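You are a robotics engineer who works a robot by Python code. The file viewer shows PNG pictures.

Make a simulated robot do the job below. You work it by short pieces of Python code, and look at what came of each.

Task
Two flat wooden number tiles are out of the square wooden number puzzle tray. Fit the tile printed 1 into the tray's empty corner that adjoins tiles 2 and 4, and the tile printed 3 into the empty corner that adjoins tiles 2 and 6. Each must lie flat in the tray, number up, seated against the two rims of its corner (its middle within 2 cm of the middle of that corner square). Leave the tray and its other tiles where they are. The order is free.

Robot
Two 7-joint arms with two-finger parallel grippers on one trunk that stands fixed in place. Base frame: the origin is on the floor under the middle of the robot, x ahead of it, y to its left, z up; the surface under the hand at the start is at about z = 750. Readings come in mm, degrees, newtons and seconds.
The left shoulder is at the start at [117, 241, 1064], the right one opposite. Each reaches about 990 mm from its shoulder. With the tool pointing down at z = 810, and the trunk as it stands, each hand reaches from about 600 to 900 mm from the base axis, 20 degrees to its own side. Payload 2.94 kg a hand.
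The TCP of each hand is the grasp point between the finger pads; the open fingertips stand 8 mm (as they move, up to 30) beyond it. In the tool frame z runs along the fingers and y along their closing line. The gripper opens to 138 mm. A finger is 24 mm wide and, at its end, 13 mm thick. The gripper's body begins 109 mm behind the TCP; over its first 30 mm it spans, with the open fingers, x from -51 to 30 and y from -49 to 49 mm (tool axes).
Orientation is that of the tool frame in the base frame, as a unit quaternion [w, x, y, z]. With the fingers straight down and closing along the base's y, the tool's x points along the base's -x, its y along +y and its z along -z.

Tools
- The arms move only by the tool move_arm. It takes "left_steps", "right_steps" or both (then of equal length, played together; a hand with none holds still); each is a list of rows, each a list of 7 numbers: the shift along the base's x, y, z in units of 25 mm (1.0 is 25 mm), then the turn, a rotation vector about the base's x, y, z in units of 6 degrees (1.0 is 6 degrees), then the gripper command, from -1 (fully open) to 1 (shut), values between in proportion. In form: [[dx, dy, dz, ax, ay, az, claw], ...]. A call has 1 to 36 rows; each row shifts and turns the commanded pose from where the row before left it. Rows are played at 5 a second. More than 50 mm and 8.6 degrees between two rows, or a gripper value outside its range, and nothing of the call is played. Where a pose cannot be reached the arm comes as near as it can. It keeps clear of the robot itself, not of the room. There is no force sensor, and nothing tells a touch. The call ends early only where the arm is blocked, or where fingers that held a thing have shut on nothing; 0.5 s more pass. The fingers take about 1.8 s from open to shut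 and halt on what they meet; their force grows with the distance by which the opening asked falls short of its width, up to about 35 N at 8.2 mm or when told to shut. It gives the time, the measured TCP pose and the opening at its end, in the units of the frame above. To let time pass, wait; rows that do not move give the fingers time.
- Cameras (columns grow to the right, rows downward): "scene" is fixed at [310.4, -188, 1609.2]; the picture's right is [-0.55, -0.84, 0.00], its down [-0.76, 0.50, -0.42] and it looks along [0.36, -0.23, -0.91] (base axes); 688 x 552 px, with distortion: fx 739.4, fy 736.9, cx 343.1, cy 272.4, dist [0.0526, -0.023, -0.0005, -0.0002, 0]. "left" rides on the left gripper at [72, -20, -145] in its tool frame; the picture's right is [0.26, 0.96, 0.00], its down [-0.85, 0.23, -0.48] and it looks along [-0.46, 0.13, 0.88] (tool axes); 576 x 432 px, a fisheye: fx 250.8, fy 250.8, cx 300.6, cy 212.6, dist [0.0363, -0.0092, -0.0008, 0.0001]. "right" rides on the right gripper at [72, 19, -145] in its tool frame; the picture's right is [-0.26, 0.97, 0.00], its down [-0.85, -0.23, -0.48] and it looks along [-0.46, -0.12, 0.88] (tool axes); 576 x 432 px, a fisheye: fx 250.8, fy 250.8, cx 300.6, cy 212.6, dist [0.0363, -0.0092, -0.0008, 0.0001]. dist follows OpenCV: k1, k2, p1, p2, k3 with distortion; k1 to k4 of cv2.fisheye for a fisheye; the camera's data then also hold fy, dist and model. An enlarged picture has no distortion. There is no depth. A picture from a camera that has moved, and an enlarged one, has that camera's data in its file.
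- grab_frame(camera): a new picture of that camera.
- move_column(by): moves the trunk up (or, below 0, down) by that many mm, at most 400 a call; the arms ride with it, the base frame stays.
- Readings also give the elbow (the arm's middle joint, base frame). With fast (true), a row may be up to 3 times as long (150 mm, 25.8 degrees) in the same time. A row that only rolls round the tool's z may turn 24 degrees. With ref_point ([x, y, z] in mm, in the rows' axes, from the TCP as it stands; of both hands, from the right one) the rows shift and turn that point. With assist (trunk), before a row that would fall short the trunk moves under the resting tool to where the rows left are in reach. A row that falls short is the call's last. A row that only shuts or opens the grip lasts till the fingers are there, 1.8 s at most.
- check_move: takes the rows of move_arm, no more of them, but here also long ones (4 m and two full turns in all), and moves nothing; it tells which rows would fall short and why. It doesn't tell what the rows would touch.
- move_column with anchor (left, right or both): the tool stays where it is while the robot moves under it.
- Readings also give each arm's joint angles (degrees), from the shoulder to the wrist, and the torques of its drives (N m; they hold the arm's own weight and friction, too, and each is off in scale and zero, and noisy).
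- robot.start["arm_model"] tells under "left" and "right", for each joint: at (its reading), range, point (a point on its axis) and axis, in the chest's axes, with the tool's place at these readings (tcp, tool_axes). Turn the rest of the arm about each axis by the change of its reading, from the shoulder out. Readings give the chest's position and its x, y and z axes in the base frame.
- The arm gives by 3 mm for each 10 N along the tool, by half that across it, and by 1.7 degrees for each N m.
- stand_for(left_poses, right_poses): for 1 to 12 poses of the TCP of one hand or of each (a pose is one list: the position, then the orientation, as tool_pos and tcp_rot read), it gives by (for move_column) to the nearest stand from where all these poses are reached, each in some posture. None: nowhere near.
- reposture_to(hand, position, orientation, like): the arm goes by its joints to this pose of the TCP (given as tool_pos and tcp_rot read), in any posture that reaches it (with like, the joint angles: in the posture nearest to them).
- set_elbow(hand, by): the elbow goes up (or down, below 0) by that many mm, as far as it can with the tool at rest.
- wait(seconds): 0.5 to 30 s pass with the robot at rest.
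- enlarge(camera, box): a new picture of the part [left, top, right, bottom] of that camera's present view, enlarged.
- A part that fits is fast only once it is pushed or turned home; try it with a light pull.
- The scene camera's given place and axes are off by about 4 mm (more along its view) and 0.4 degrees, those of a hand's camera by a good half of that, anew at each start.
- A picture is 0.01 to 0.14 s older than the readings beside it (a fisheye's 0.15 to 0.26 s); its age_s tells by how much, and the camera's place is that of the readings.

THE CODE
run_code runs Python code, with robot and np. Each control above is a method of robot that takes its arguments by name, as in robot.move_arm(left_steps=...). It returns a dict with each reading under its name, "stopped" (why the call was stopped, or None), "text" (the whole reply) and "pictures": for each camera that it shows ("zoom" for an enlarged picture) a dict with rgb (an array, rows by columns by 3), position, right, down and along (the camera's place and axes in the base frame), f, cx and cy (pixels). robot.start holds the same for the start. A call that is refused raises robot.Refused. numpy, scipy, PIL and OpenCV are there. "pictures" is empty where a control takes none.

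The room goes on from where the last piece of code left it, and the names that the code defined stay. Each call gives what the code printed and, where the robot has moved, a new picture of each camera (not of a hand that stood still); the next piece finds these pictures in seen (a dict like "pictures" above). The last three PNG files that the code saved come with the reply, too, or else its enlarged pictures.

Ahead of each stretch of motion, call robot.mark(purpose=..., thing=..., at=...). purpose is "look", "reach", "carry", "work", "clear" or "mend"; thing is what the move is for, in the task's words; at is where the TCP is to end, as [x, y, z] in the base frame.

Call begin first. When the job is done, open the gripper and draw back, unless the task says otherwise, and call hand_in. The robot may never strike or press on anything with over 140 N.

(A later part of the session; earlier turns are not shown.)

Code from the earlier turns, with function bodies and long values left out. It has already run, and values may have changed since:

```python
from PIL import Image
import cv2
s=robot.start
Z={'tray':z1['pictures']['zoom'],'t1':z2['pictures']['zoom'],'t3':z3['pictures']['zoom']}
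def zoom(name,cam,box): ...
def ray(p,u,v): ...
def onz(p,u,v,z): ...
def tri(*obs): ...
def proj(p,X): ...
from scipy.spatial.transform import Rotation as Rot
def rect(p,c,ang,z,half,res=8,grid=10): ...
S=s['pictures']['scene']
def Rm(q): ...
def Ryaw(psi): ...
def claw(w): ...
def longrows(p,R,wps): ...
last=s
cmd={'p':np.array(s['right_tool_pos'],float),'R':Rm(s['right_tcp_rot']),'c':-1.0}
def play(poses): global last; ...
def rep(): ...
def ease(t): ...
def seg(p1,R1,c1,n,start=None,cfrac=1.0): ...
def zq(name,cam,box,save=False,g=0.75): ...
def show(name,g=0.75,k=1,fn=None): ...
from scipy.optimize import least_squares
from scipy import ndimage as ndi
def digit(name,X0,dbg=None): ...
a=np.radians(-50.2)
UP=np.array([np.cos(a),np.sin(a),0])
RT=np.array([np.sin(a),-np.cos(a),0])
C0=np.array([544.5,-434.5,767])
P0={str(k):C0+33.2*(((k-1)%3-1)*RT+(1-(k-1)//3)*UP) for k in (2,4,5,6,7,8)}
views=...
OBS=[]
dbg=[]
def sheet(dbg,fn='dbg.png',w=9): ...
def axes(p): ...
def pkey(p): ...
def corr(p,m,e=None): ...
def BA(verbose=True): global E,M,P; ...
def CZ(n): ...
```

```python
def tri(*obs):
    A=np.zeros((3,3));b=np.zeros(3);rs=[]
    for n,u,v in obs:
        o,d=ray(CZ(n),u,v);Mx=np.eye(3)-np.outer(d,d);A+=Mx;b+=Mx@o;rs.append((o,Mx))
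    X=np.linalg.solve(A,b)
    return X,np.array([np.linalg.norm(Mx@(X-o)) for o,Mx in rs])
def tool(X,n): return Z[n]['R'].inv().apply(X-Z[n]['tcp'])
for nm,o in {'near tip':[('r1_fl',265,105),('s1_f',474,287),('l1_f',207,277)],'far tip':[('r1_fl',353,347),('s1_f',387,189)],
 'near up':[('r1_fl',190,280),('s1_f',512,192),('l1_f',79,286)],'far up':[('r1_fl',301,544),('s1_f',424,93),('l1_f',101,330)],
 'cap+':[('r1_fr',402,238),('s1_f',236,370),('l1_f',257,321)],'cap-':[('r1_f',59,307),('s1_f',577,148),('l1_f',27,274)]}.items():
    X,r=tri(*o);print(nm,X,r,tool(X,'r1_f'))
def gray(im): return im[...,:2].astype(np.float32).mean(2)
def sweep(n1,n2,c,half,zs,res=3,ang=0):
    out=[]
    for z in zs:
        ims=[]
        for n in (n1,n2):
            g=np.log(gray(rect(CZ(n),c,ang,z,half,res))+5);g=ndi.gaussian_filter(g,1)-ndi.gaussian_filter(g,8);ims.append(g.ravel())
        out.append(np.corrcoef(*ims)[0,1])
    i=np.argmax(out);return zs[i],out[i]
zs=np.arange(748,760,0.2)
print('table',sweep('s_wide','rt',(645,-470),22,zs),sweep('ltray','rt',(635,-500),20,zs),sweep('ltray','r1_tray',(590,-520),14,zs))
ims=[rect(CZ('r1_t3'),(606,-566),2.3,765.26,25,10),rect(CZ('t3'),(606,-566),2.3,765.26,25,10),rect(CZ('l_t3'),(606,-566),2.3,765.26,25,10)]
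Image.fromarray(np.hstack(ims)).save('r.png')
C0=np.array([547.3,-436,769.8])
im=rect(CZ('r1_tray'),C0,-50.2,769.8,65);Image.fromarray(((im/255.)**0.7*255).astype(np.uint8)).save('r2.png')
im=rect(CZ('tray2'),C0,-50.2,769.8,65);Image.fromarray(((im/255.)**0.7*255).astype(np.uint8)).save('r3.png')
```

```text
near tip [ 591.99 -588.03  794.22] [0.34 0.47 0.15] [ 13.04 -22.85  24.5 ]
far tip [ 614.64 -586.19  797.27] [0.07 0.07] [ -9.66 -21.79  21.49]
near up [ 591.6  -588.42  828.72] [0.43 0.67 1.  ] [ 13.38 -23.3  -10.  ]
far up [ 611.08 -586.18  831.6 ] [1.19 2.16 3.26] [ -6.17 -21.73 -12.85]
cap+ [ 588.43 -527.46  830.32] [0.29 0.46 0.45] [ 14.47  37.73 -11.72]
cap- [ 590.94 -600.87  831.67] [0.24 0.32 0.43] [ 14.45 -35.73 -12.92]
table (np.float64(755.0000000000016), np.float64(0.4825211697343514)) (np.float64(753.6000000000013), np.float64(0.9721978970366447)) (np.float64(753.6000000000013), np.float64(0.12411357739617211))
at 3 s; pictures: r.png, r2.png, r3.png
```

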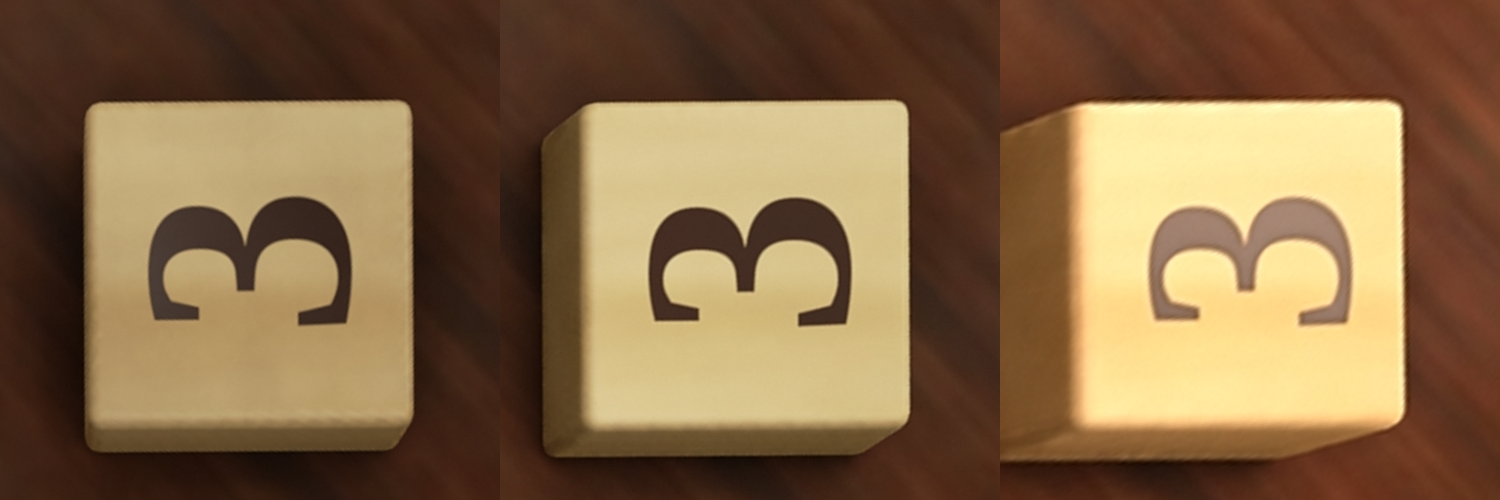

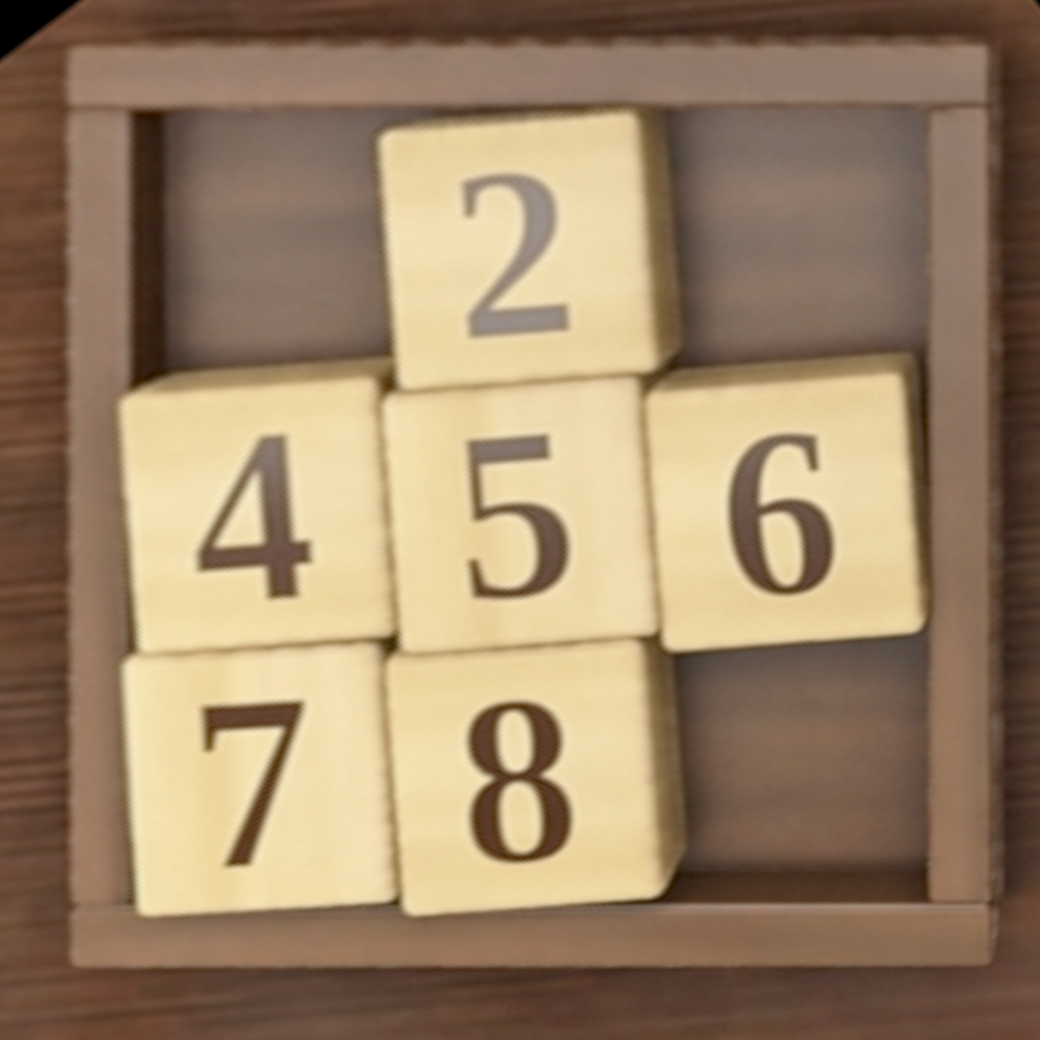

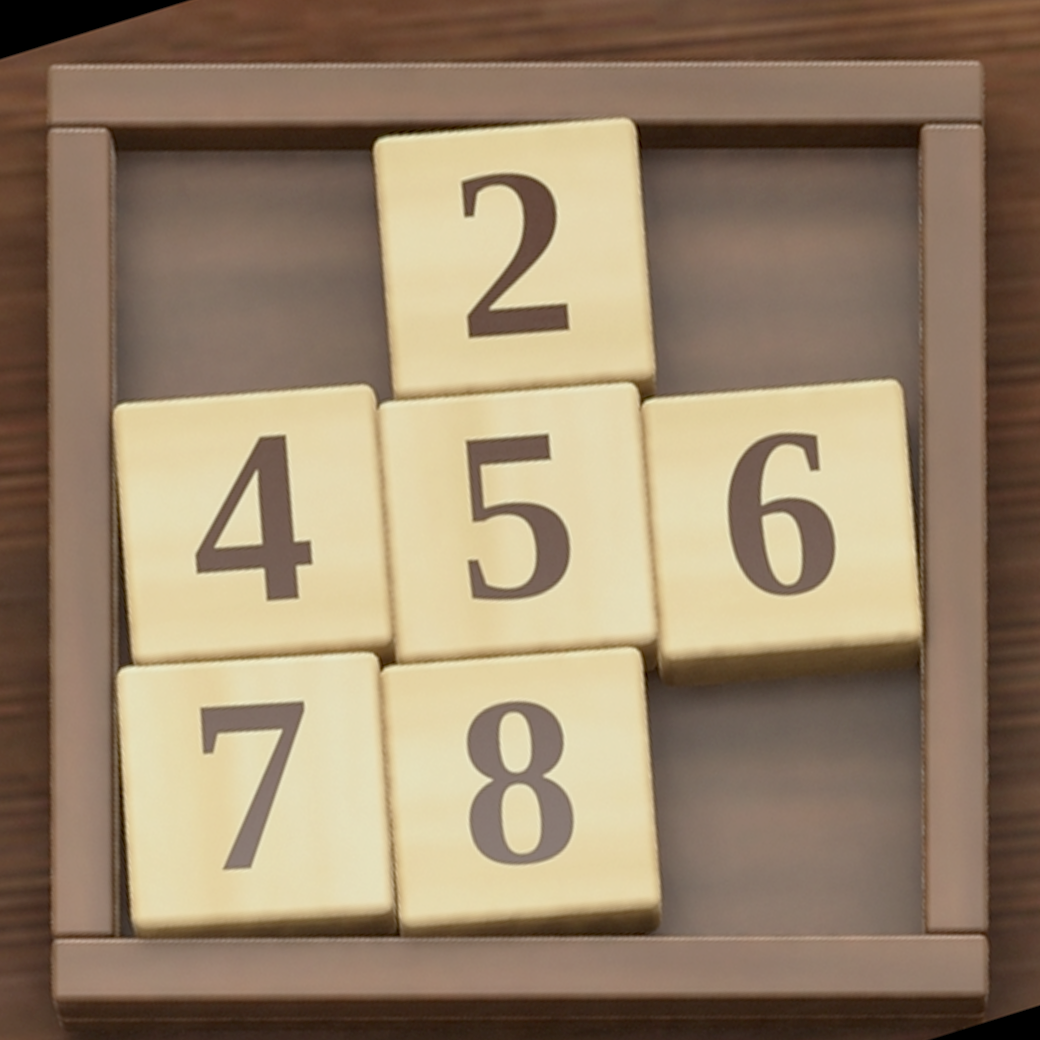

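```python
def ontool(n,u,v,ax,val):
    o,d=ray(CZ(n),u,v);o=tool(o,n);d=Z[n]['R'].inv().apply(d);return o+d*(val-o[ax])/d[ax]
for y in (-22.15,-22.7):
    print(y,[ontool(*o,1,y) for o in [('r1_fl',270,115),('r1_fl',352,343),('s1_f',470,284),('s1_f',388,191),('l1_f',209,280),('l1_f',227,317)]])
print(ontool('r1_fr',145,150,1,24.15))
# open fingers at the start
Z['r0_tray']['tcp']=np.array(s['right_tool_pos']);Z['r0_tray']['R']=Rm(s['right_tcp_rot'])
print([ontool('r0_tray',*o,1,70.1) for o in [(367,104),(381,305),(528,196),(531,441)]])
print([ontool('r1_fl',*o,1,-22.15) for o in [(190,280),(301,544)]])
print('rim',tri(('tray2',183,35),('ltray2',356,520),('r0_tray',358,515)),tri(('tray2',611,151),('ltray2',108,256),('r0_tray',28,287)))
```

```text
-22.15 [array([ 12.33, -22.15,  23.14]), array([-10.05, -22.15,  22.98]), array([ 13.04, -22.15,  22.73]), array([ -9.55, -22.15,  22.53]), array([ 11.94, -22.15,  24.32]), array([ -2.91, -22.15,  24.6 ])]
-22.7 [array([ 11.53, -22.7 ,  25.39]), array([-11.15, -22.7 ,  25.23]), array([ 12.68, -22.7 ,  23.83]), array([ -9.94, -22.7 ,  23.63]), array([ 11.78, -22.7 ,  24.73]), array([ -3.09, -22.7 ,  25.  ])]
[11.15 24.15 27.63]
[array([10.56, 70.1 ,  6.96]), array([-13.8 ,  70.1 ,   7.17]), array([ 13.66,  70.1 , -29.46]), array([-10.88,  70.1 , -29.13])]
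[array([ 15.61, -22.15, -14.25]), array([ -7.55, -22.15, -12.81])]
rim (array([ 625.3 , -437.23,  765.36]), array([0.24, 0.25, 0.44])) (array([ 535.59, -513.27,  764.79]), array([0.34, 0.75, 1.09]))
at 3 s; pictures: none, as the robot has not moved
```

```python
robot.mark(purpose='reach',thing='tile printed 3',at=[605.4,-566.5,786.3])
play(seg([605.4,-566.1,787.5],Ryaw(3.0),claw(46),5))
zq('r2_f','right',[235,130,375,270],True,0.6)
zq('l2_f','left',[45,124,85,164],True,0.6)
zq('s2_f','scene',[425,195,520,271],True,0.6)
zq('r2_tray','right',[338,0,538,200]);
```

```text
stopped None cmd [ 605.4 -566.1  787.5] pos [605.4, -567.4, 789.0] rot err [0.11, 0.0, -0.02] w 46.3
q [44.0, 79.8, -23.9, 92.9, 83.7, -97.2, 16.9] tau [16.76, 19.08, 12.56, 1.6, -1.04, 0.1, -0.03] left [504.6, -80.8, 1007.7]
at 5 s; pictures: scene, right, r2_f.png, l2_f.png, s2_f.png
```

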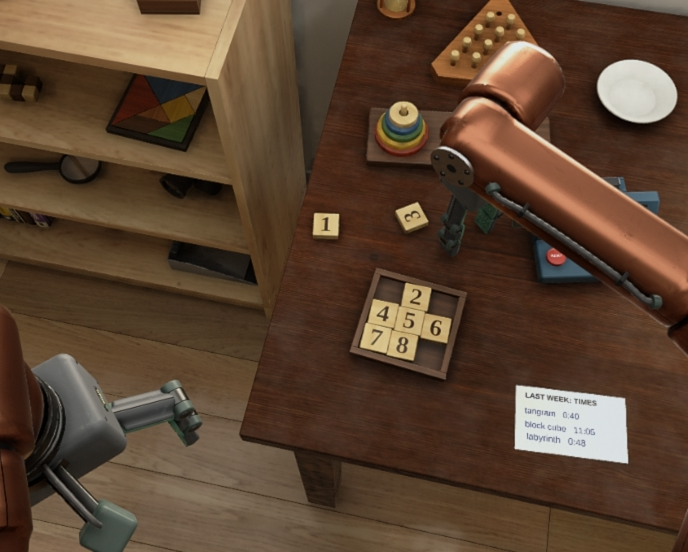

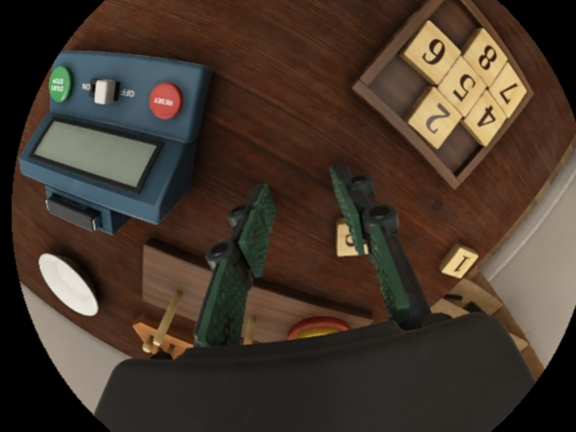

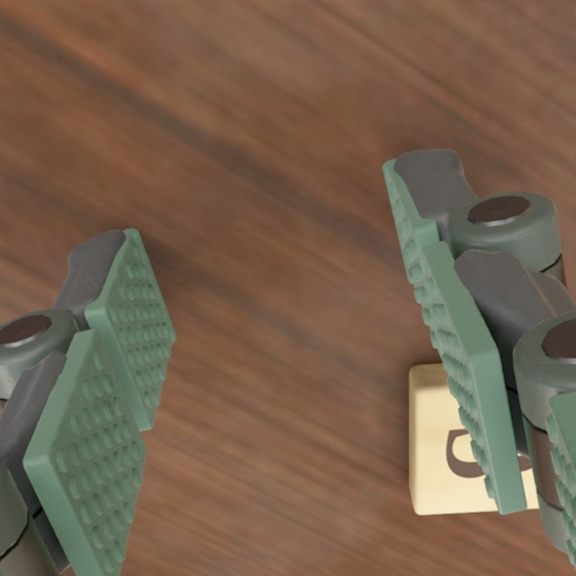

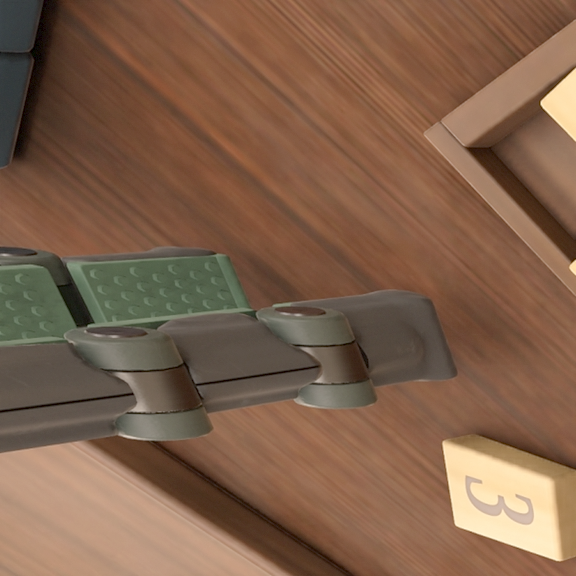

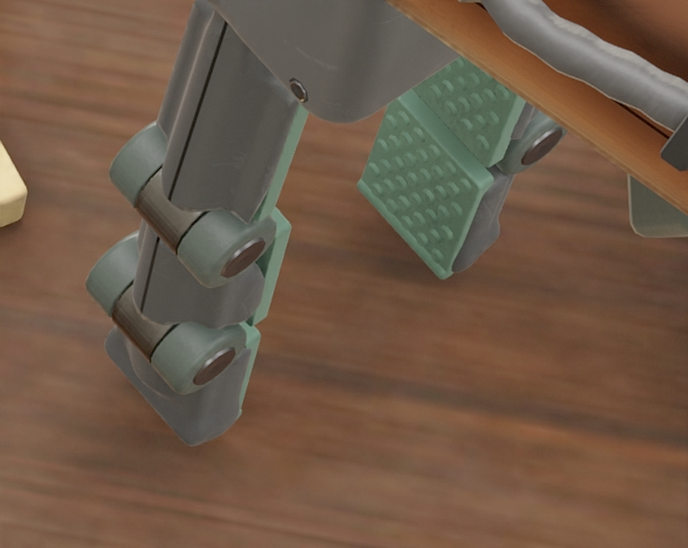

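```python
zq('s2_t3','scene',[374,188,449,248],True);zq('l2_t3','left',[58,142,100,184],True);zq('r2_t1','right',[430,232,490,292]);zq('s2_tray','scene',[346,266,472,382]);zq('s2_t1','scene',[290,195,365,255])
X=onz(corr(S|{'cam':'scene'},M['scene']),411,216,765.1);print(X)
P0['3b']=X;dbg=[]
for k in P: P0[k]=P[k]
for v in ('s2_t3','l2_t3'): OBS.append((v,'3b',digit(v,X-[4,-2,0]if v[0]=='s' else X,dbg),1.0))
for k in '245678': OBS.append(('r2_tray',k,digit('r2_tray',P[k],dbg),1.0))
OBS.append(('r2_t1','1',digit('r2_t1',P['1'],dbg),1.0))
BA()
print([digit('s2_tray',P[k]-[4,-1,0])-digit('tray2',P[k]-[4,-1,0]) for k in '246'],digit('s2_t1',P['1'])-digit('t1',P['1']))
for o in ([('r2_f',498,209),('s2_f',214,366),('l2_f',299,311)],[('r2_f',136,230),('s2_f',444,279),('l2_f',227,255)]):
    X,r=tri(*o);print(X,r,tool(X,'r2_f'))
print(last['text'])
c=P['3b']
Image.fromarray(np.hstack([rect(CZ(n),c,12,c[2],25,10) for n in ('s2_t3','l2_t3')])).save('r.png')
```

```text
[ 668.68 -523.64  765.1 ]
res [0.04 0.05 0.06 0.03 0.05 0.07 0.06 0.14 0.1  0.09 0.02 0.13 0.08 0.09 0.18 0.09 0.08 0.01 0.13 0.07 0.   0.09 0.08 0.14 0.05 0.04 0.08 0.22 0.22 0.08 0.04 0.05 0.11
 0.05 0.07 0.19]
{'scene': array([ 0.92,  0.41,  0.71,  0.4 , -0.38, -0.35]), 'left': array([-1.63, -1.55,  0.02,  0.37, -0.36,  0.34]), 'right': array([ 2.21,  1.28, -0.63, -0.13, -0.07,  0.18])}
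[array([-0.04, -2.1 , -0.43,  0.39, -0.1 ,  0.44]), array([ 0.  ,  2.07,  0.43, -0.37,  0.08, -0.42]), array([-0.28,  0.1 , -0.  , -0.05,  0.01, -0.05]), array([ 0.43, -0.25, -0.24,  0.01,  0.1 , -0.06]), array([-0.1 ,  0.18,  0.24,  0.04, -0.12,  0.13])]
1 [ 719.09 -421.42  768.23] [1.46 1.34 1.87]
2 [ 569.25 -458.83  772.97] [1.4  1.33 1.8 ]
3 [ 607.   -563.82  768.16] [1.47 1.39 1.85]
3b [ 672.49 -524.41  763.6 ] [1.61 1.55 2.38]
4 [ 572.51 -413.12  772.98] [1.39 1.31 1.8 ]
5 [ 548.67 -434.41  772.93] [1.39 1.32 1.79]
6 [ 523.71 -454.84  773.  ] [1.39 1.34 1.78]
7 [ 554.3  -389.89  772.93] [1.38 1.3  1.8 ]
8 [ 527.39 -408.98  772.98] [1.38 1.31 1.79]
[array([ 0.03, -0.  ]), array([ 0.  , -0.02]), array([-0.04,  0.08])] [-0.01  0.05]
[ 585.37 -527.6   805.31] [ 5.39  5.1  10.35] [ 17.93  40.82 -16.23]
[ 588.98 -586.67  770.27] [ 6.34  5.51 11.82] [ 17.4  -18.43  18.7 ]
t: 4.8
left_tool_pos: [504.6, -80.8, 1007.7]
left_tcp_rot: [0.0, 0.001, 1.0, 0.0]
left_grip_width: 137.9
left_joint angles: [104.3, 26.6, -46.2, 105.3, 103.2, -114.9, 104.7]
left_joint torques: [28.57, 3.34, 10.82, -0.81, -1.06, -0.32, -0.34]
left_elbow: [488.5, 244.0, 1110.1]
right_tool_pos: [605.4, -567.4, 789.0]
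right_tcp_rot: [0.0, -0.026, 1.0, 0.001]
right_grip_width: 46.3
right_joint angles: [44.0, 79.8, -23.9, 92.9, 83.7, -97.2, 16.9]
right_joint torques: [16.76, 19.08, 12.56, 1.6, -1.04, 0.1, -0.03]
right_elbow: [250.0, -591.5, 1006.8]
right joints allow a turn about the tool's z of: [160.0, -190.0]
trunk travel left (down, up): [-217.0, 517.0]
chest position: [70.6, -0.4, 1047.4]
chest axes: [[0.9805, 0.0001, -0.1967], [0.0, 1.0, 0.0004], [0.1967, -0.0004, 0.9805]]
at 5 s; pictures: s2_t3.png, l2_t3.png, r.png
```

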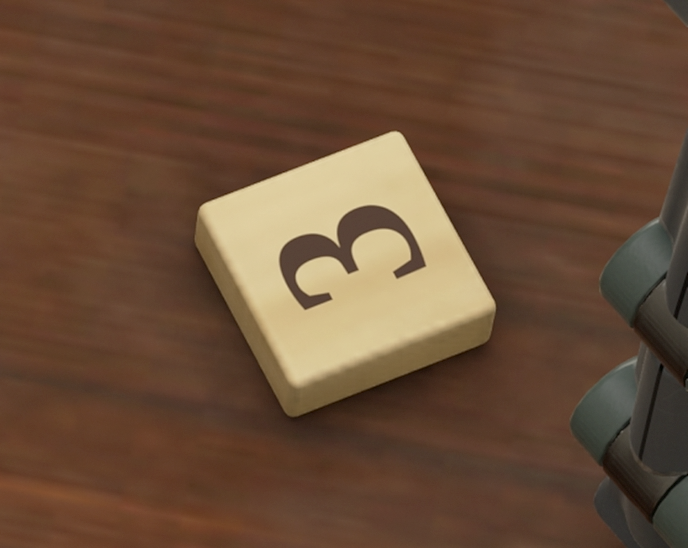

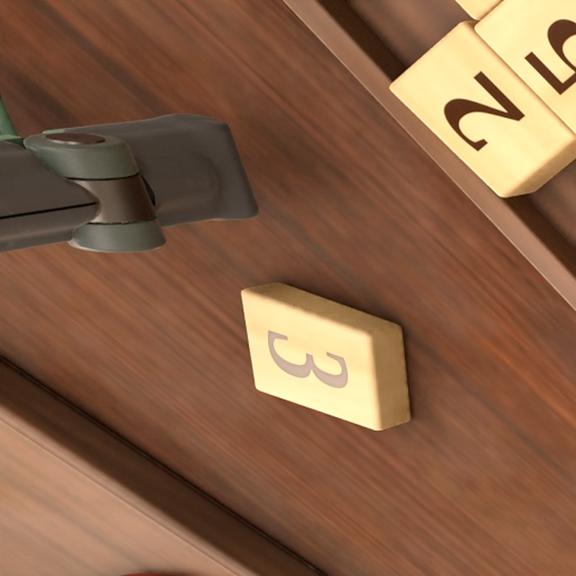

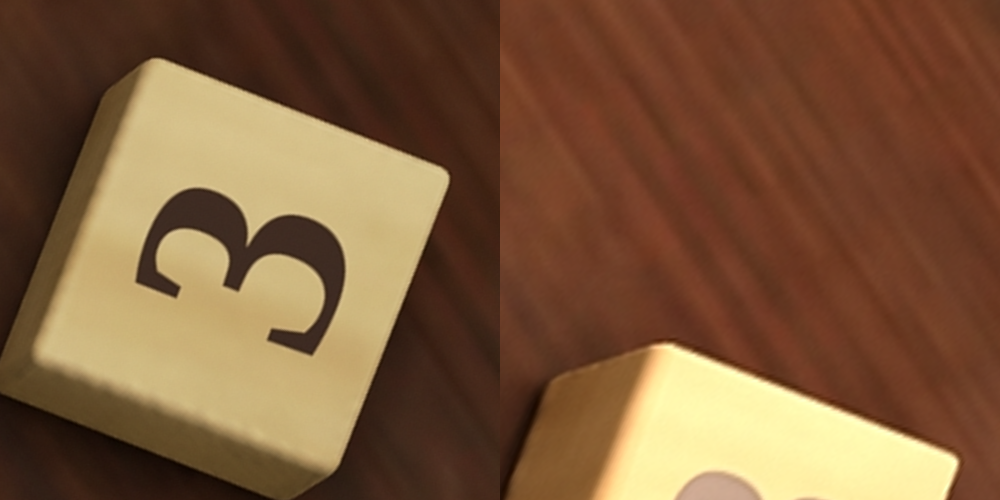

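```python
OBS=[o for o in OBS if o[1]!='3b'];BA(False)
def digit(name,X0,dbg=None):
    p=CZ(name);X=np.array(X0,float);res=10;half=18
    for it in range(3):
        im=rect(p,X,0,X[2],half,res);g=gray(im)
        n=g.shape[0];mid=g[n//2-100:n//2+100,n//2-100:n//2+100]
        hi=np.percentile(mid,70);lo=np.percentile(mid,4)
        lab,k=ndi.label(ndi.binary_dilation(g<(hi+lo)/2,iterations=3));best=None
        for j in range(1,k+1):
            m=lab==j
            if m.sum()<3000 or m[0].any() or m[-1].any() or m[:,0].any() or m[:,-1].any(): continue
            cy,cx=ndi.center_of_mass(m);sc=np.hypot(cy-n/2,cx-n/2)
            if best is None or sc<best[0]: best=(sc,m)
        m=best[1]&(g<(hi+lo)/2)
        cy,cx=ndi.center_of_mass(m)
        X=X+np.array([-(cy/res-half),-(cx/res-half),0])
    if dbg is not None:
        im=im.copy();im[m]=[255,0,0];dbg.append(cv2.resize(im,(110,110)))
    return proj(p,X)
dbg=[];P0['3b']=np.array([668.7,-523.6,765.1])
zq('l2_tray','left',[76,78,146,166])
for v in ('s2_t3','l2_t3'): OBS.append((v,'3b',digit(v,P0['3b'],dbg),1.0))
for k in '245678': OBS.append(('l2_tray',k,digit('l2_tray',P[k],dbg),1.0))
BA();sheet(dbg)
for o in ([('r2_f',498,209),('s2_f',214,366),('l2_f',299,311)],[('r2_f',136,230),('s2_f',444,279),('l2_f',227,255)]):
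    X,r=tri(*o);print(X,r,tool(X,'r2_f'))
for o in ([('r1_fr',402,238),('s1_f',236,370),('l1_f',257,321)],[('r1_f',59,307),('s1_f',577,148),('l1_f',27,274)],[('r1_fl',265,105),('s1_f',474,287),('l1_f',207,277)]):
    X,r=tri(*o);print(X,r,tool(X,'r1_f'))
c=P['3b']
Image.fromarray(np.hstack([rect(CZ(n),c,-9,c[2],25,10) for n in ('s2_t3','l2_t3','r2_f')])).save('r.png')
```

```text
Traceback (most recent call last):
  File "code13", line 23, in <module>
    for v in ('s2_t3','l2_t3'): OBS.append((v,'3b',digit(v,P0['3b'],dbg),1.0))
                                                   ~~~~~^^^^^^^^^^^^^^^^
  File "code13", line 15, in digit
    m=best[1]&(g<(hi+lo)/2)
      ~~~~^^^
TypeError: 'NoneType' object is not subscriptable
at 5 s; pictures: 040_zoom.png
```

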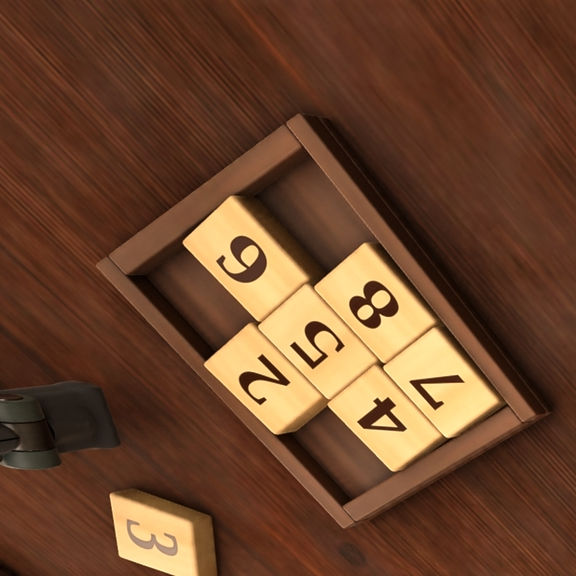

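```python
OBS=[o for o in OBS if o[1]!='3b']
def digit(name,X0,dbg=None):
    p=CZ(name);X=np.array(X0,float);res=10;half=18
    for it in range(3):
        im=rect(p,X,0,X[2],half,res);g=ndi.gaussian_filter(im[...,1].astype(float),1)
        n=g.shape[0];hi=np.percentile(g[n//2-100:n//2+100,n//2-100:n//2+100],70);best=None
        for fr in (0.7,0.78,0.85,0.9):
            lab,k=ndi.label(ndi.binary_dilation(g<hi*fr,iterations=3))
            for j in range(1,k+1):
                m=lab==j
                if m.sum()<7000 or m[0].any() or m[-1].any() or m[:,0].any() or m[:,-1].any(): continue
                cy,cx=ndi.center_of_mass(m);sc=np.hypot(cy-n/2,cx-n/2)
                if best is None or sc<best[0]: best=(sc,m)
            if best: break
        m=ndi.binary_dilation(best[1],iterations=2);lo=np.percentile(g[m],20)
        m=m&(g<(hi+lo)/2)
        cy,cx=ndi.center_of_mass(m)
        X=X+np.array([-(cy/res-half),-(cx/res-half),0])
    if dbg is not None:
        im=im.copy();im[m]=[255,0,0];dbg.append(cv2.resize(im,(110,110)))
    return proj(p,X)
dbg=[]
for v in ('s2_t3','l2_t3'): OBS.append((v,'3b',digit(v,P0['3b'],dbg),1.0))
for k in '245678': OBS.append(('l2_tray',k,digit('l2_tray',P[k],dbg),1.0))
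BA();sheet(dbg)
for o in ([('r2_f',498,209),('s2_f',214,366),('l2_f',299,311)],[('r2_f',136,230),('s2_f',444,279),('l2_f',227,255)]):
    X,r=tri(*o);print(X,r,tool(X,'r2_f'))
for o in ([('r1_fr',402,238),('s1_f',236,370),('l1_f',257,321)],[('r1_f',59,307),('s1_f',577,148),('l1_f',27,274)],[('r1_fl',265,105),('s1_f',474,287),('l1_f',207,277)]):
    X,r=tri(*o);print(X,r,tool(X,'r1_f'))
c=P['3b']
Image.fromarray(np.hstack([rect(CZ(n),c,-9,c[2],25,10) for n in ('s2_t3','l2_t3','r2_f')])).save('r.png')
```

```text
res [0.64 0.54 0.06 0.41 0.43 0.53 0.22 1.22 0.1  0.23 0.24 0.65 0.07 0.51 1.08 0.2  0.12 0.13 0.17 0.26 0.27 0.13 0.07 0.07 0.23 0.24 0.28 0.02 0.2  0.06 0.22 0.16 0.12
 0.06 1.74 1.74 1.1  0.75 0.39 0.4  0.33 0.39]
{'scene': array([-14.64,   4.97,  20.68,   0.73,   0.76,   0.08]), 'left': array([ -2.64,  -4.66, -13.95,  -1.25,   0.79,  -0.13]), 'right': array([ 2.38,  2.27,  4.02,  0.18, -0.26,  0.27])}
[array([ 1.09, -1.08, -1.38,  0.08,  0.14, -0.39]), array([-1.15,  0.98,  1.24, -0.15, -0.1 ,  0.38]), array([ 0.37,  0.64,  0.31, -0.07, -0.01,  0.05]), array([ 0.16, -0.51, -0.25,  0.05,  0.09, -0.08]), array([-0.48, -0.08, -0.03,  0.03, -0.1 ,  0.04])]
1 [ 717.23 -425.11  766.89] [1.46 1.33 1.85]
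2 [ 570.98 -460.34  769.95] [1.4  1.33 1.79]
3 [ 607.84 -565.    764.95] [1.47 1.38 1.84]
3b [ 663.94 -522.    772.83] [1.47 1.39 1.89]
4 [ 574.44 -414.85  769.86] [1.39 1.3  1.78]
5 [ 550.44 -435.91  769.89] [1.39 1.31 1.78]
6 [ 525.36 -456.1   769.97] [1.39 1.33 1.77]
7 [ 556.21 -391.61  769.69] [1.38 1.29 1.78]
8 [ 529.11 -410.45  769.83] [1.38 1.3  1.77]
[ 592.74 -528.33  802.08] [0.48 2.1  1.97] [ 10.61  39.7  -13.  ]
[ 597.64 -588.71  764.69] [0.27 2.63 2.36] [  8.86 -20.93  24.26]
[ 589.86 -526.19  831.51] [0.64 1.58 1.2 ] [ 13.    38.94 -12.91]
[ 591.6  -597.33  834.16] [0.7  1.68 1.4 ] [ 13.67 -32.21 -15.42]
[ 593.62 -585.94  795.23] [0.4  1.72 1.37] [ 11.34 -20.82  23.49]
at 5 s; pictures: dbg.png, r.png
```

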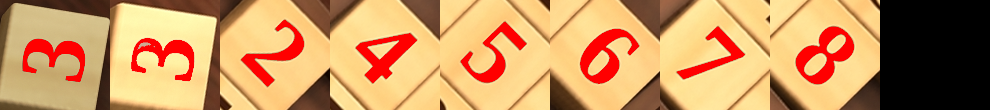

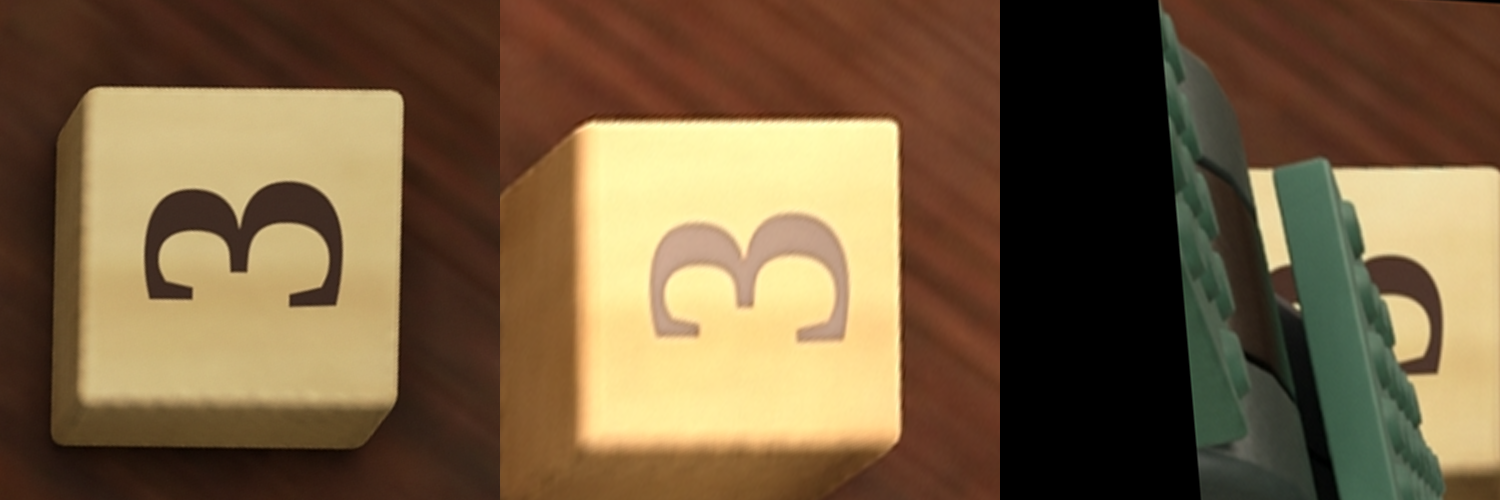

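```python
OBS=[o for o in OBS if o[1]!='3b' and not o[0].startswith('r2')];BA(False)
last=robot.wait(seconds=1.0);rep()
zq('s2_t3','scene',[366,184,451,252]);zq('l2_t3','left',[58,142,104,188]);zq('r2_t1','right',[430,232,490,292]);zq('r2_tray','right',[338,0,538,200]);zq('l3_tray','left',[76,78,146,166]);zq('r2_t3','right',[320,200,400,280])
zq('r2_f','right',[235,130,375,270]);zq('l2_f','left',[45,124,85,164]);zq('s2_f','scene',[425,195,520,271])
dbg=[]
for v in ('s2_t3','l2_t3'): OBS.append((v,'3b',digit(v,P0['3b'],dbg),1.0))
for k in '245678': OBS.append(('l3_tray',k,digit('l3_tray',P[k],dbg),1.0));OBS.append(('r2_tray',k,digit('r2_tray',P[k],dbg),1.0))
OBS.append(('r2_t1','1',digit('r2_t1',P['1'],dbg),1.0))
BA();sheet(dbg)
c=P['3b']
Image.fromarray(np.hstack([rect(CZ(n),c,-10,c[2],25,10) for n in ('s2_t3','l2_t3','r2_t3')])).save('r.png')
```

```text
stopped None cmd [ 605.4 -566.1  787.5] pos [605.1, -567.1, 788.5] rot err [0.23, 0.12, 0.09] w 46.3
q [43.8, 79.8, -23.9, 93.1, 83.8, -97.1, 16.9] tau [16.26, 19.42, 12.72, 2.37, -1.09, 0.15, -0.01] left [504.6, -80.9, 1007.7]
res [0.03 0.02 0.05 0.01 0.03 0.03 0.01 0.05 0.02 0.03 0.01 0.01 0.04 0.02 0.01 0.05 0.01 0.02 0.04 0.08 0.06 0.09 0.   0.07 0.03 0.07 0.03 0.06 0.05 0.06 0.02 0.03 0.01
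 0.03 0.03 0.02 0.11 0.03 0.05 0.02 0.02 0.04 0.02 0.05 0.06 0.04 0.05 0.03]
{'scene': array([-1.07, -0.87,  1.31,  0.25, -0.15, -0.25]), 'left': array([-0.74, -0.17, -1.4 , -0.06, -0.2 ,  0.07]), 'right': array([ 0.71, -0.45,  0.56, -0.09, -0.1 ,  0.15])}
[array([-0.01, -0.  , -0.01, -0.  , -0.01,  0.  ]), array([-0.01, -0.  ,  0.  ,  0.  , -0.  , -0.  ]), array([-0.17,  0.14, -0.05, -0.04, -0.02,  0.01]), array([ 0.41, -0.25,  0.01,  0.03,  0.03,  0.01]), array([-0.22,  0.1 ,  0.04,  0.01, -0.01, -0.02])]
1 [ 718.13 -423.07  765.43] [1.46 1.33 1.85]
2 [ 567.98 -460.18  770.47] [1.4  1.32 1.78]
3 [ 605.56 -565.42  765.82] [1.46 1.38 1.84]
3b [ 677.02 -518.84  765.38] [1.48 1.39 1.9 ]
4 [ 571.44 -414.39  770.33] [1.38 1.3  1.78]
5 [ 547.46 -435.67  770.38] [1.39 1.31 1.77]
6 [ 522.35 -456.1   770.56] [1.39 1.32 1.76]
7 [ 553.25 -391.07  770.22] [1.38 1.29 1.77]
8 [ 526.2  -410.14  770.35] [1.38 1.3  1.76]
at 6 s; pictures: scene, dbg.png, r.png
```

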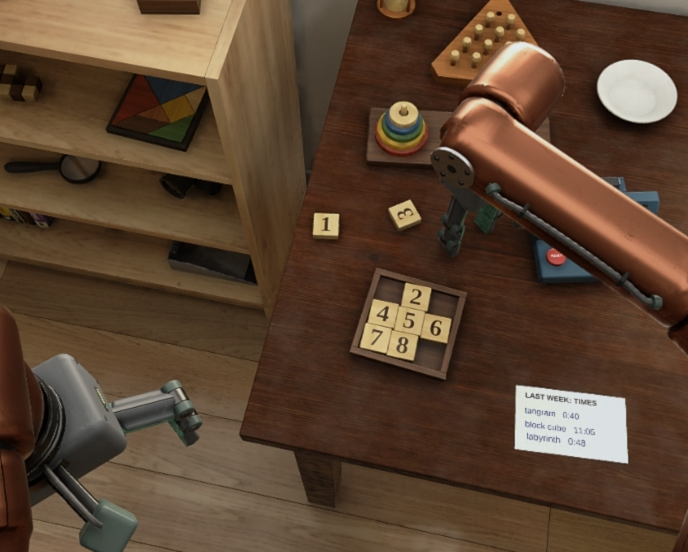

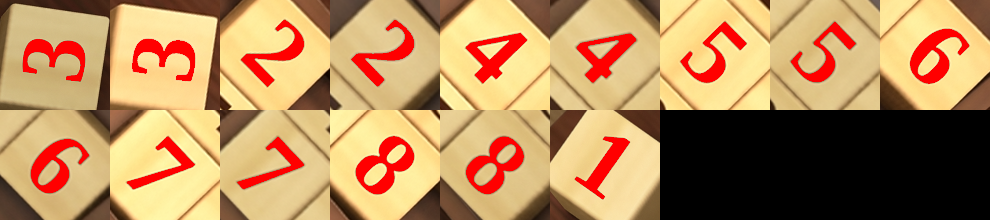

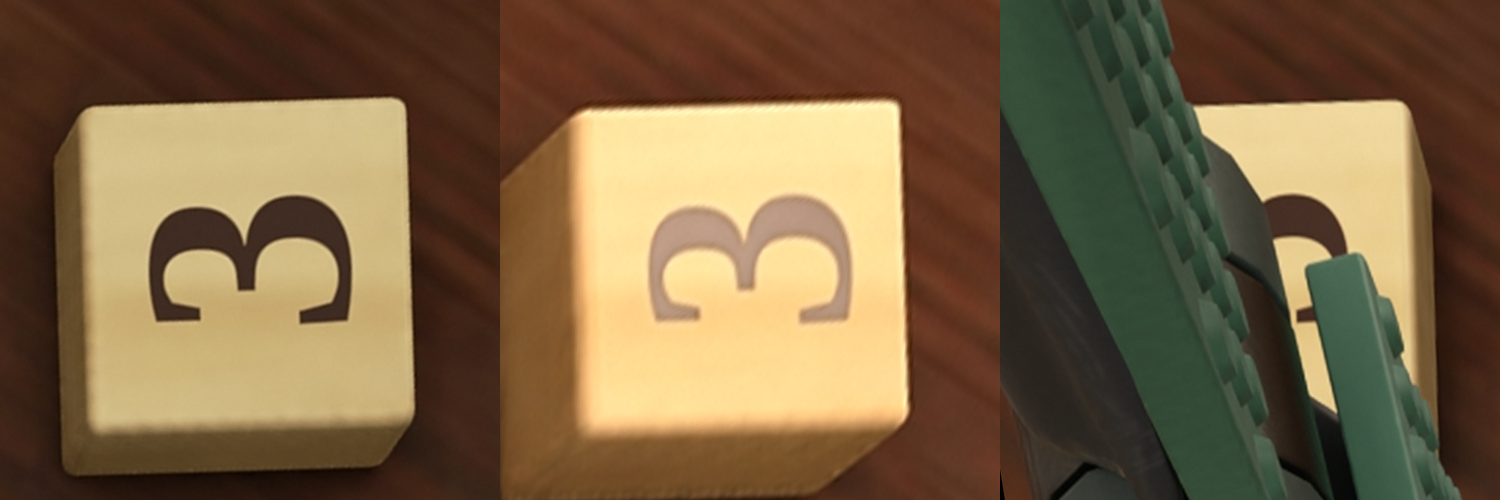

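```python
def arc(p1,R1,c1,n,zt,a=0.2,b=0.2,cspan=(0,1)):
    # flowing path: rise to zt, travel and turn, come down on p1
    p0,Ra,c0=cmd['p'],cmd['R'],cmd['c'];p1=np.array(p1,float);rv=(R1*Ra.inv()).as_rotvec();out=[]
    cl=lambda x:min(1,max(0,x))
    for i in range(1,n+1):
        t=i/n;e=ease(cl((t-a*0.6)/(1-a*0.6-b*0.6)))
        p=p0+(p1-p0)*e
        p[2]=p0[2]+(zt-p0[2])*ease(cl(t/(a*1.3)))+(p1[2]-zt)*ease(cl((t-1+b*1.5)/(b*1.5)))
        out.append((p,Rot.from_rotvec(rv*e)*Ra,c0+(c1-c0)*cl((t-cspan[0])/(cspan[1]-cspan[0]))))
    return out
path=arc([677.1,-519.5,785.6],Ryaw(-8.3),claw(46),13,810,0.22,0.28)
print(np.array([p for p,_,_ in path]))
robot.mark(purpose='reach',thing='tile printed 3',at=[677.1,-519.5,785.6])
play(path)
zq('r3_f','right',[235,130,375,270],True,0.6)
zq('l3_f','left',[58,142,104,188],True,0.6)
zq('s3_f','scene',[362,170,457,246],True,0.6)
```

```text
[[ 605.4  -566.1   791.51]
 [ 605.61 -565.97  800.03]
 [ 609.28 -563.58  807.81]
 [ 616.68 -558.77  810.  ]
 [ 626.67 -552.27  810.  ]
 [ 638.11 -544.84  810.  ]
 [ 649.85 -537.21  810.  ]
 [ 660.75 -530.13  809.51]
 [ 669.67 -524.33  805.7 ]
 [ 675.47 -520.56  799.6 ]
 [ 677.1  -519.5   793.02]
 [ 677.1  -519.5   787.76]
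 [ 677.1  -519.5   785.6 ]]
stopped None cmd [ 677.1 -519.5  785.6] pos [676.5, -521.9, 787.4] rot err [-0.02, -0.23, -0.08] w 46.3
q [56.8, 68.3, -30.3, 82.7, 76.5, -101.3, 28.6] tau [20.26, 15.91, 12.02, 3.57, -1.23, 0.24, 0.01] left [504.6, -80.8, 1007.7]
at 9 s; pictures: scene, right, r3_f.png, l3_f.png, s3_f.png
```

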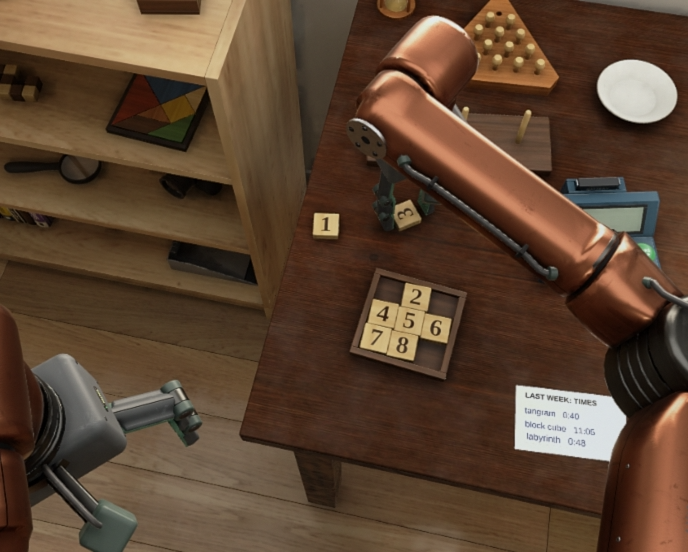

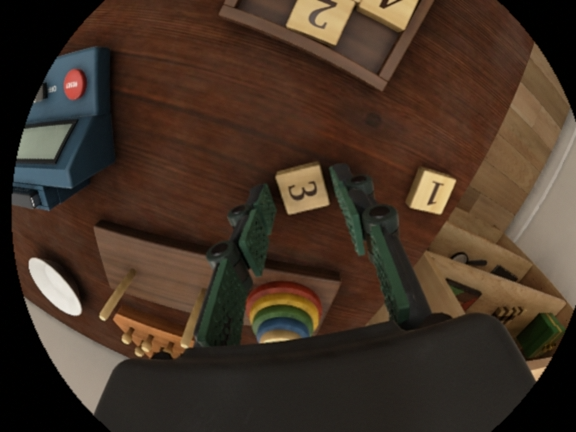

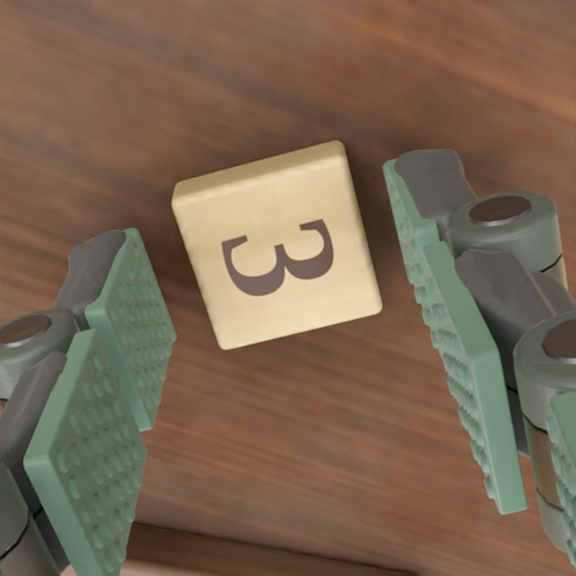

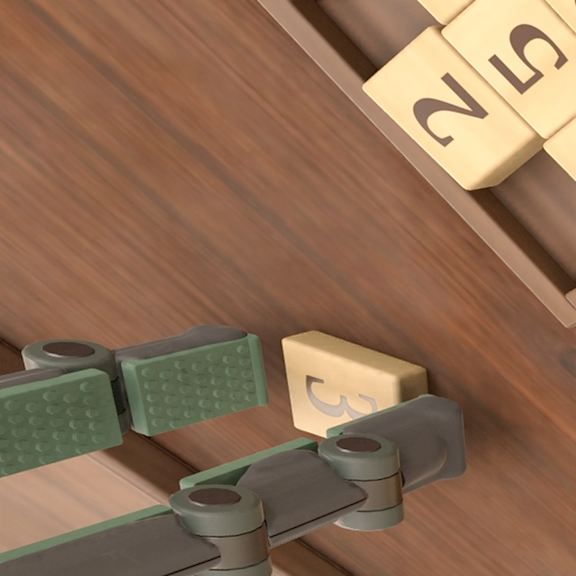

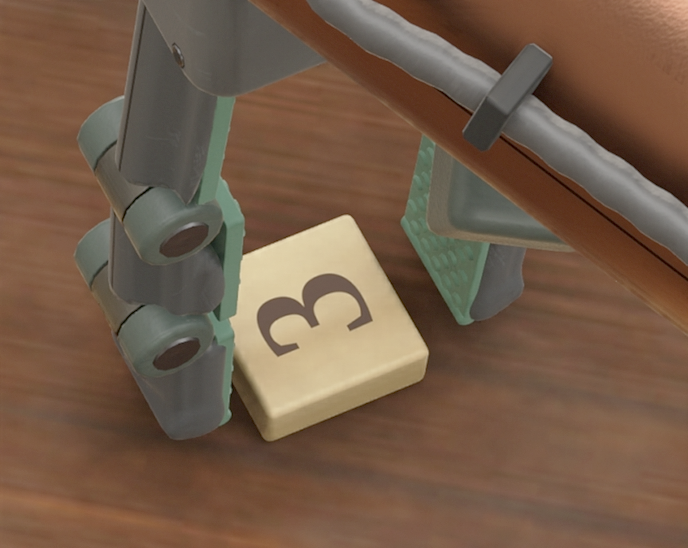

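```python
zq('r3_t1','right',[400,160,464,224]);zq('l4_tray','left',[76,78,146,166])
OBS.append(('r3_t1','1',digit('r3_t1',P['1']),1.0));OBS.append(('r3_f','3b',digit('r3_f',P['3b']),1.0))
for k in '2467': OBS.append(('l4_tray',k,digit('l4_tray',P[k]),1.0))
BA()
for o in ([('r3_f',498,208),('s3_f',176,354),('l3_f',359,445)],[('r3_f',22,329),('l3_f',67,348)],[('r3_f',136,229),('s3_f',463,324),('l3_f',258,336)],[('r3_f',177,339),('s3_f',401,222),('l3_f',268,403)]):
    X,r=tri(*o);print(X,r,tool(X,'r3_f'))
print(tool(P['3b'],'r3_f'))
```

```text
res [0.03 0.02 0.05 0.   0.04 0.03 0.03 0.05 0.03 0.03 0.02 0.03 0.03 0.03 0.02 0.05 0.04 0.03 0.06 0.08 0.07 0.1  0.01 0.08 0.04 0.06 0.03 0.09 0.08 0.07 0.05 0.05 0.03
 0.07 0.04 0.02 0.12 0.02 0.07 0.01 0.03 0.02 0.02 0.02 0.07 0.03 0.05 0.06 0.05 0.06 0.09 0.09 0.09 0.09]
{'scene': array([ 0.02, -2.27,  0.27,  0.22, -0.18, -0.27]), 'left': array([-1.21, -0.23, -1.08, -0.09, -0.21,  0.05]), 'right': array([-0.81,  0.17,  1.51, -0.09, -0.15,  0.13])}
[array([ 0.02, -0.01, -0.01, -0.01, -0.01,  0.  ]), array([-0.05,  0.01,  0.  ,  0.  , -0.  ,  0.  ]), array([-0.11,  0.1 , -0.2 , -0.05, -0.  ,  0.02]), array([ 0.48, -0.15,  0.2 ,  0.02,  0.03,  0.02]), array([-0.22,  0.19,  0.25,  0.01, -0.03, -0.02]), array([-0.18, -0.14, -0.24,  0.01, -0.  , -0.01])]
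1 [ 719.65 -424.55  763.89] [1.14 1.09 1.76]
2 [ 568.92 -461.81  769.15] [1.12 1.1  1.71]
3 [ 606.63 -567.34  764.51] [1.14 1.1  1.77]
3b [ 678.15 -520.33  764.43] [1.16 1.12 1.86]
4 [ 572.39 -415.89  768.99] [1.12 1.1  1.7 ]
5 [ 548.34 -437.22  769.03] [1.12 1.1  1.69]
6 [ 523.14 -457.71  769.24] [1.12 1.11 1.69]
7 [ 554.13 -392.5   768.85] [1.13 1.1  1.7 ]
8 [ 527.01 -411.61  768.98] [1.13 1.11 1.69]
[ 668.65 -482.34  798.28] [0.08 0.31 0.37] [ 13.48  37.99 -10.92]
[ 657.63 -555.    799.29] [0.14 0.14] [ 13.8  -35.49 -11.96]
[ 661.43 -542.95  761.77] [0.63 0.54 0.12] [ 11.94 -23.03  25.57]
[ 684.95 -545.81  762.55] [0.61 0.42 0.21] [-11.75 -22.43  24.89]
[-1.31  1.79 22.98]
at 9 s; pictures: 057_zoom.png, 058_zoom.png
```

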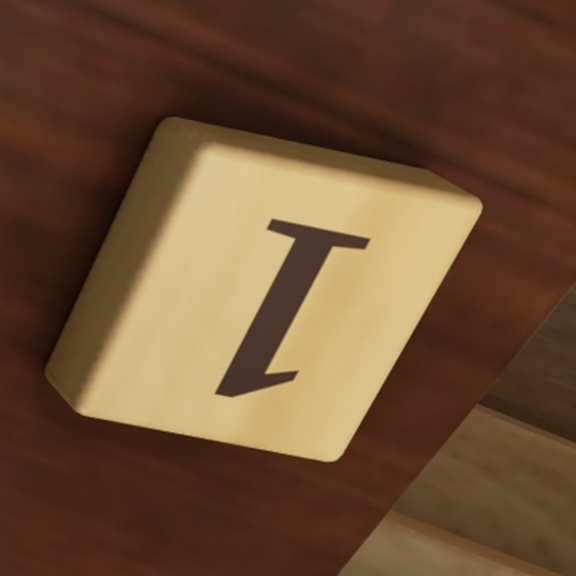

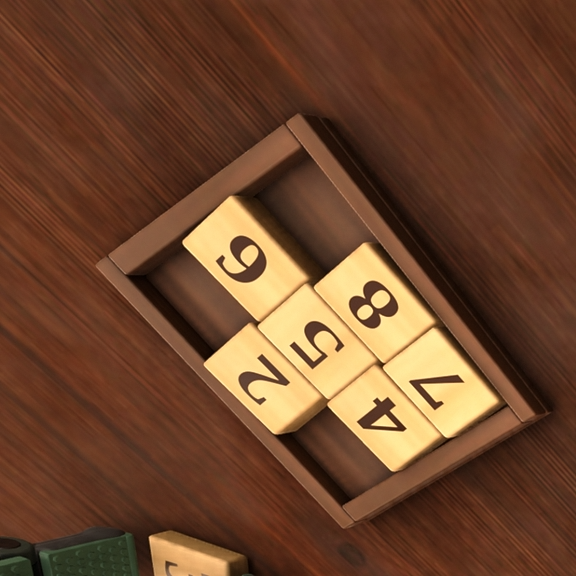

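```python
tgt=cmd['p']+[0,0.8,-1.4]
robot.mark(purpose='reach',thing='tile printed 3',at=tgt.tolist())
play(seg(tgt,cmd['R'],claw(35),2)+[(tgt,cmd['R'],claw(29))]*3)
zq('r4_f','right',[235,130,375,270],True,0.6)
zq('l4_f','left',[62,152,98,188],True,0.6)
zq('s4_f','scene',[362,170,457,246],True,0.6)
```

```text
stopped None cmd [ 677.1 -518.7  784.2] pos [677.5, -519.5, 785.2] rot err [-0.01, -0.11, -0.08] w 33.2
q [56.8, 68.1, -30.3, 82.6, 76.4, -101.3, 28.7] tau [20.44, 16.52, 11.84, 3.48, -1.05, 0.21, 0.01] left [504.5, -80.9, 1007.7]
at 10 s; pictures: scene, right, r4_f.png, l4_f.png, s4_f.png
```

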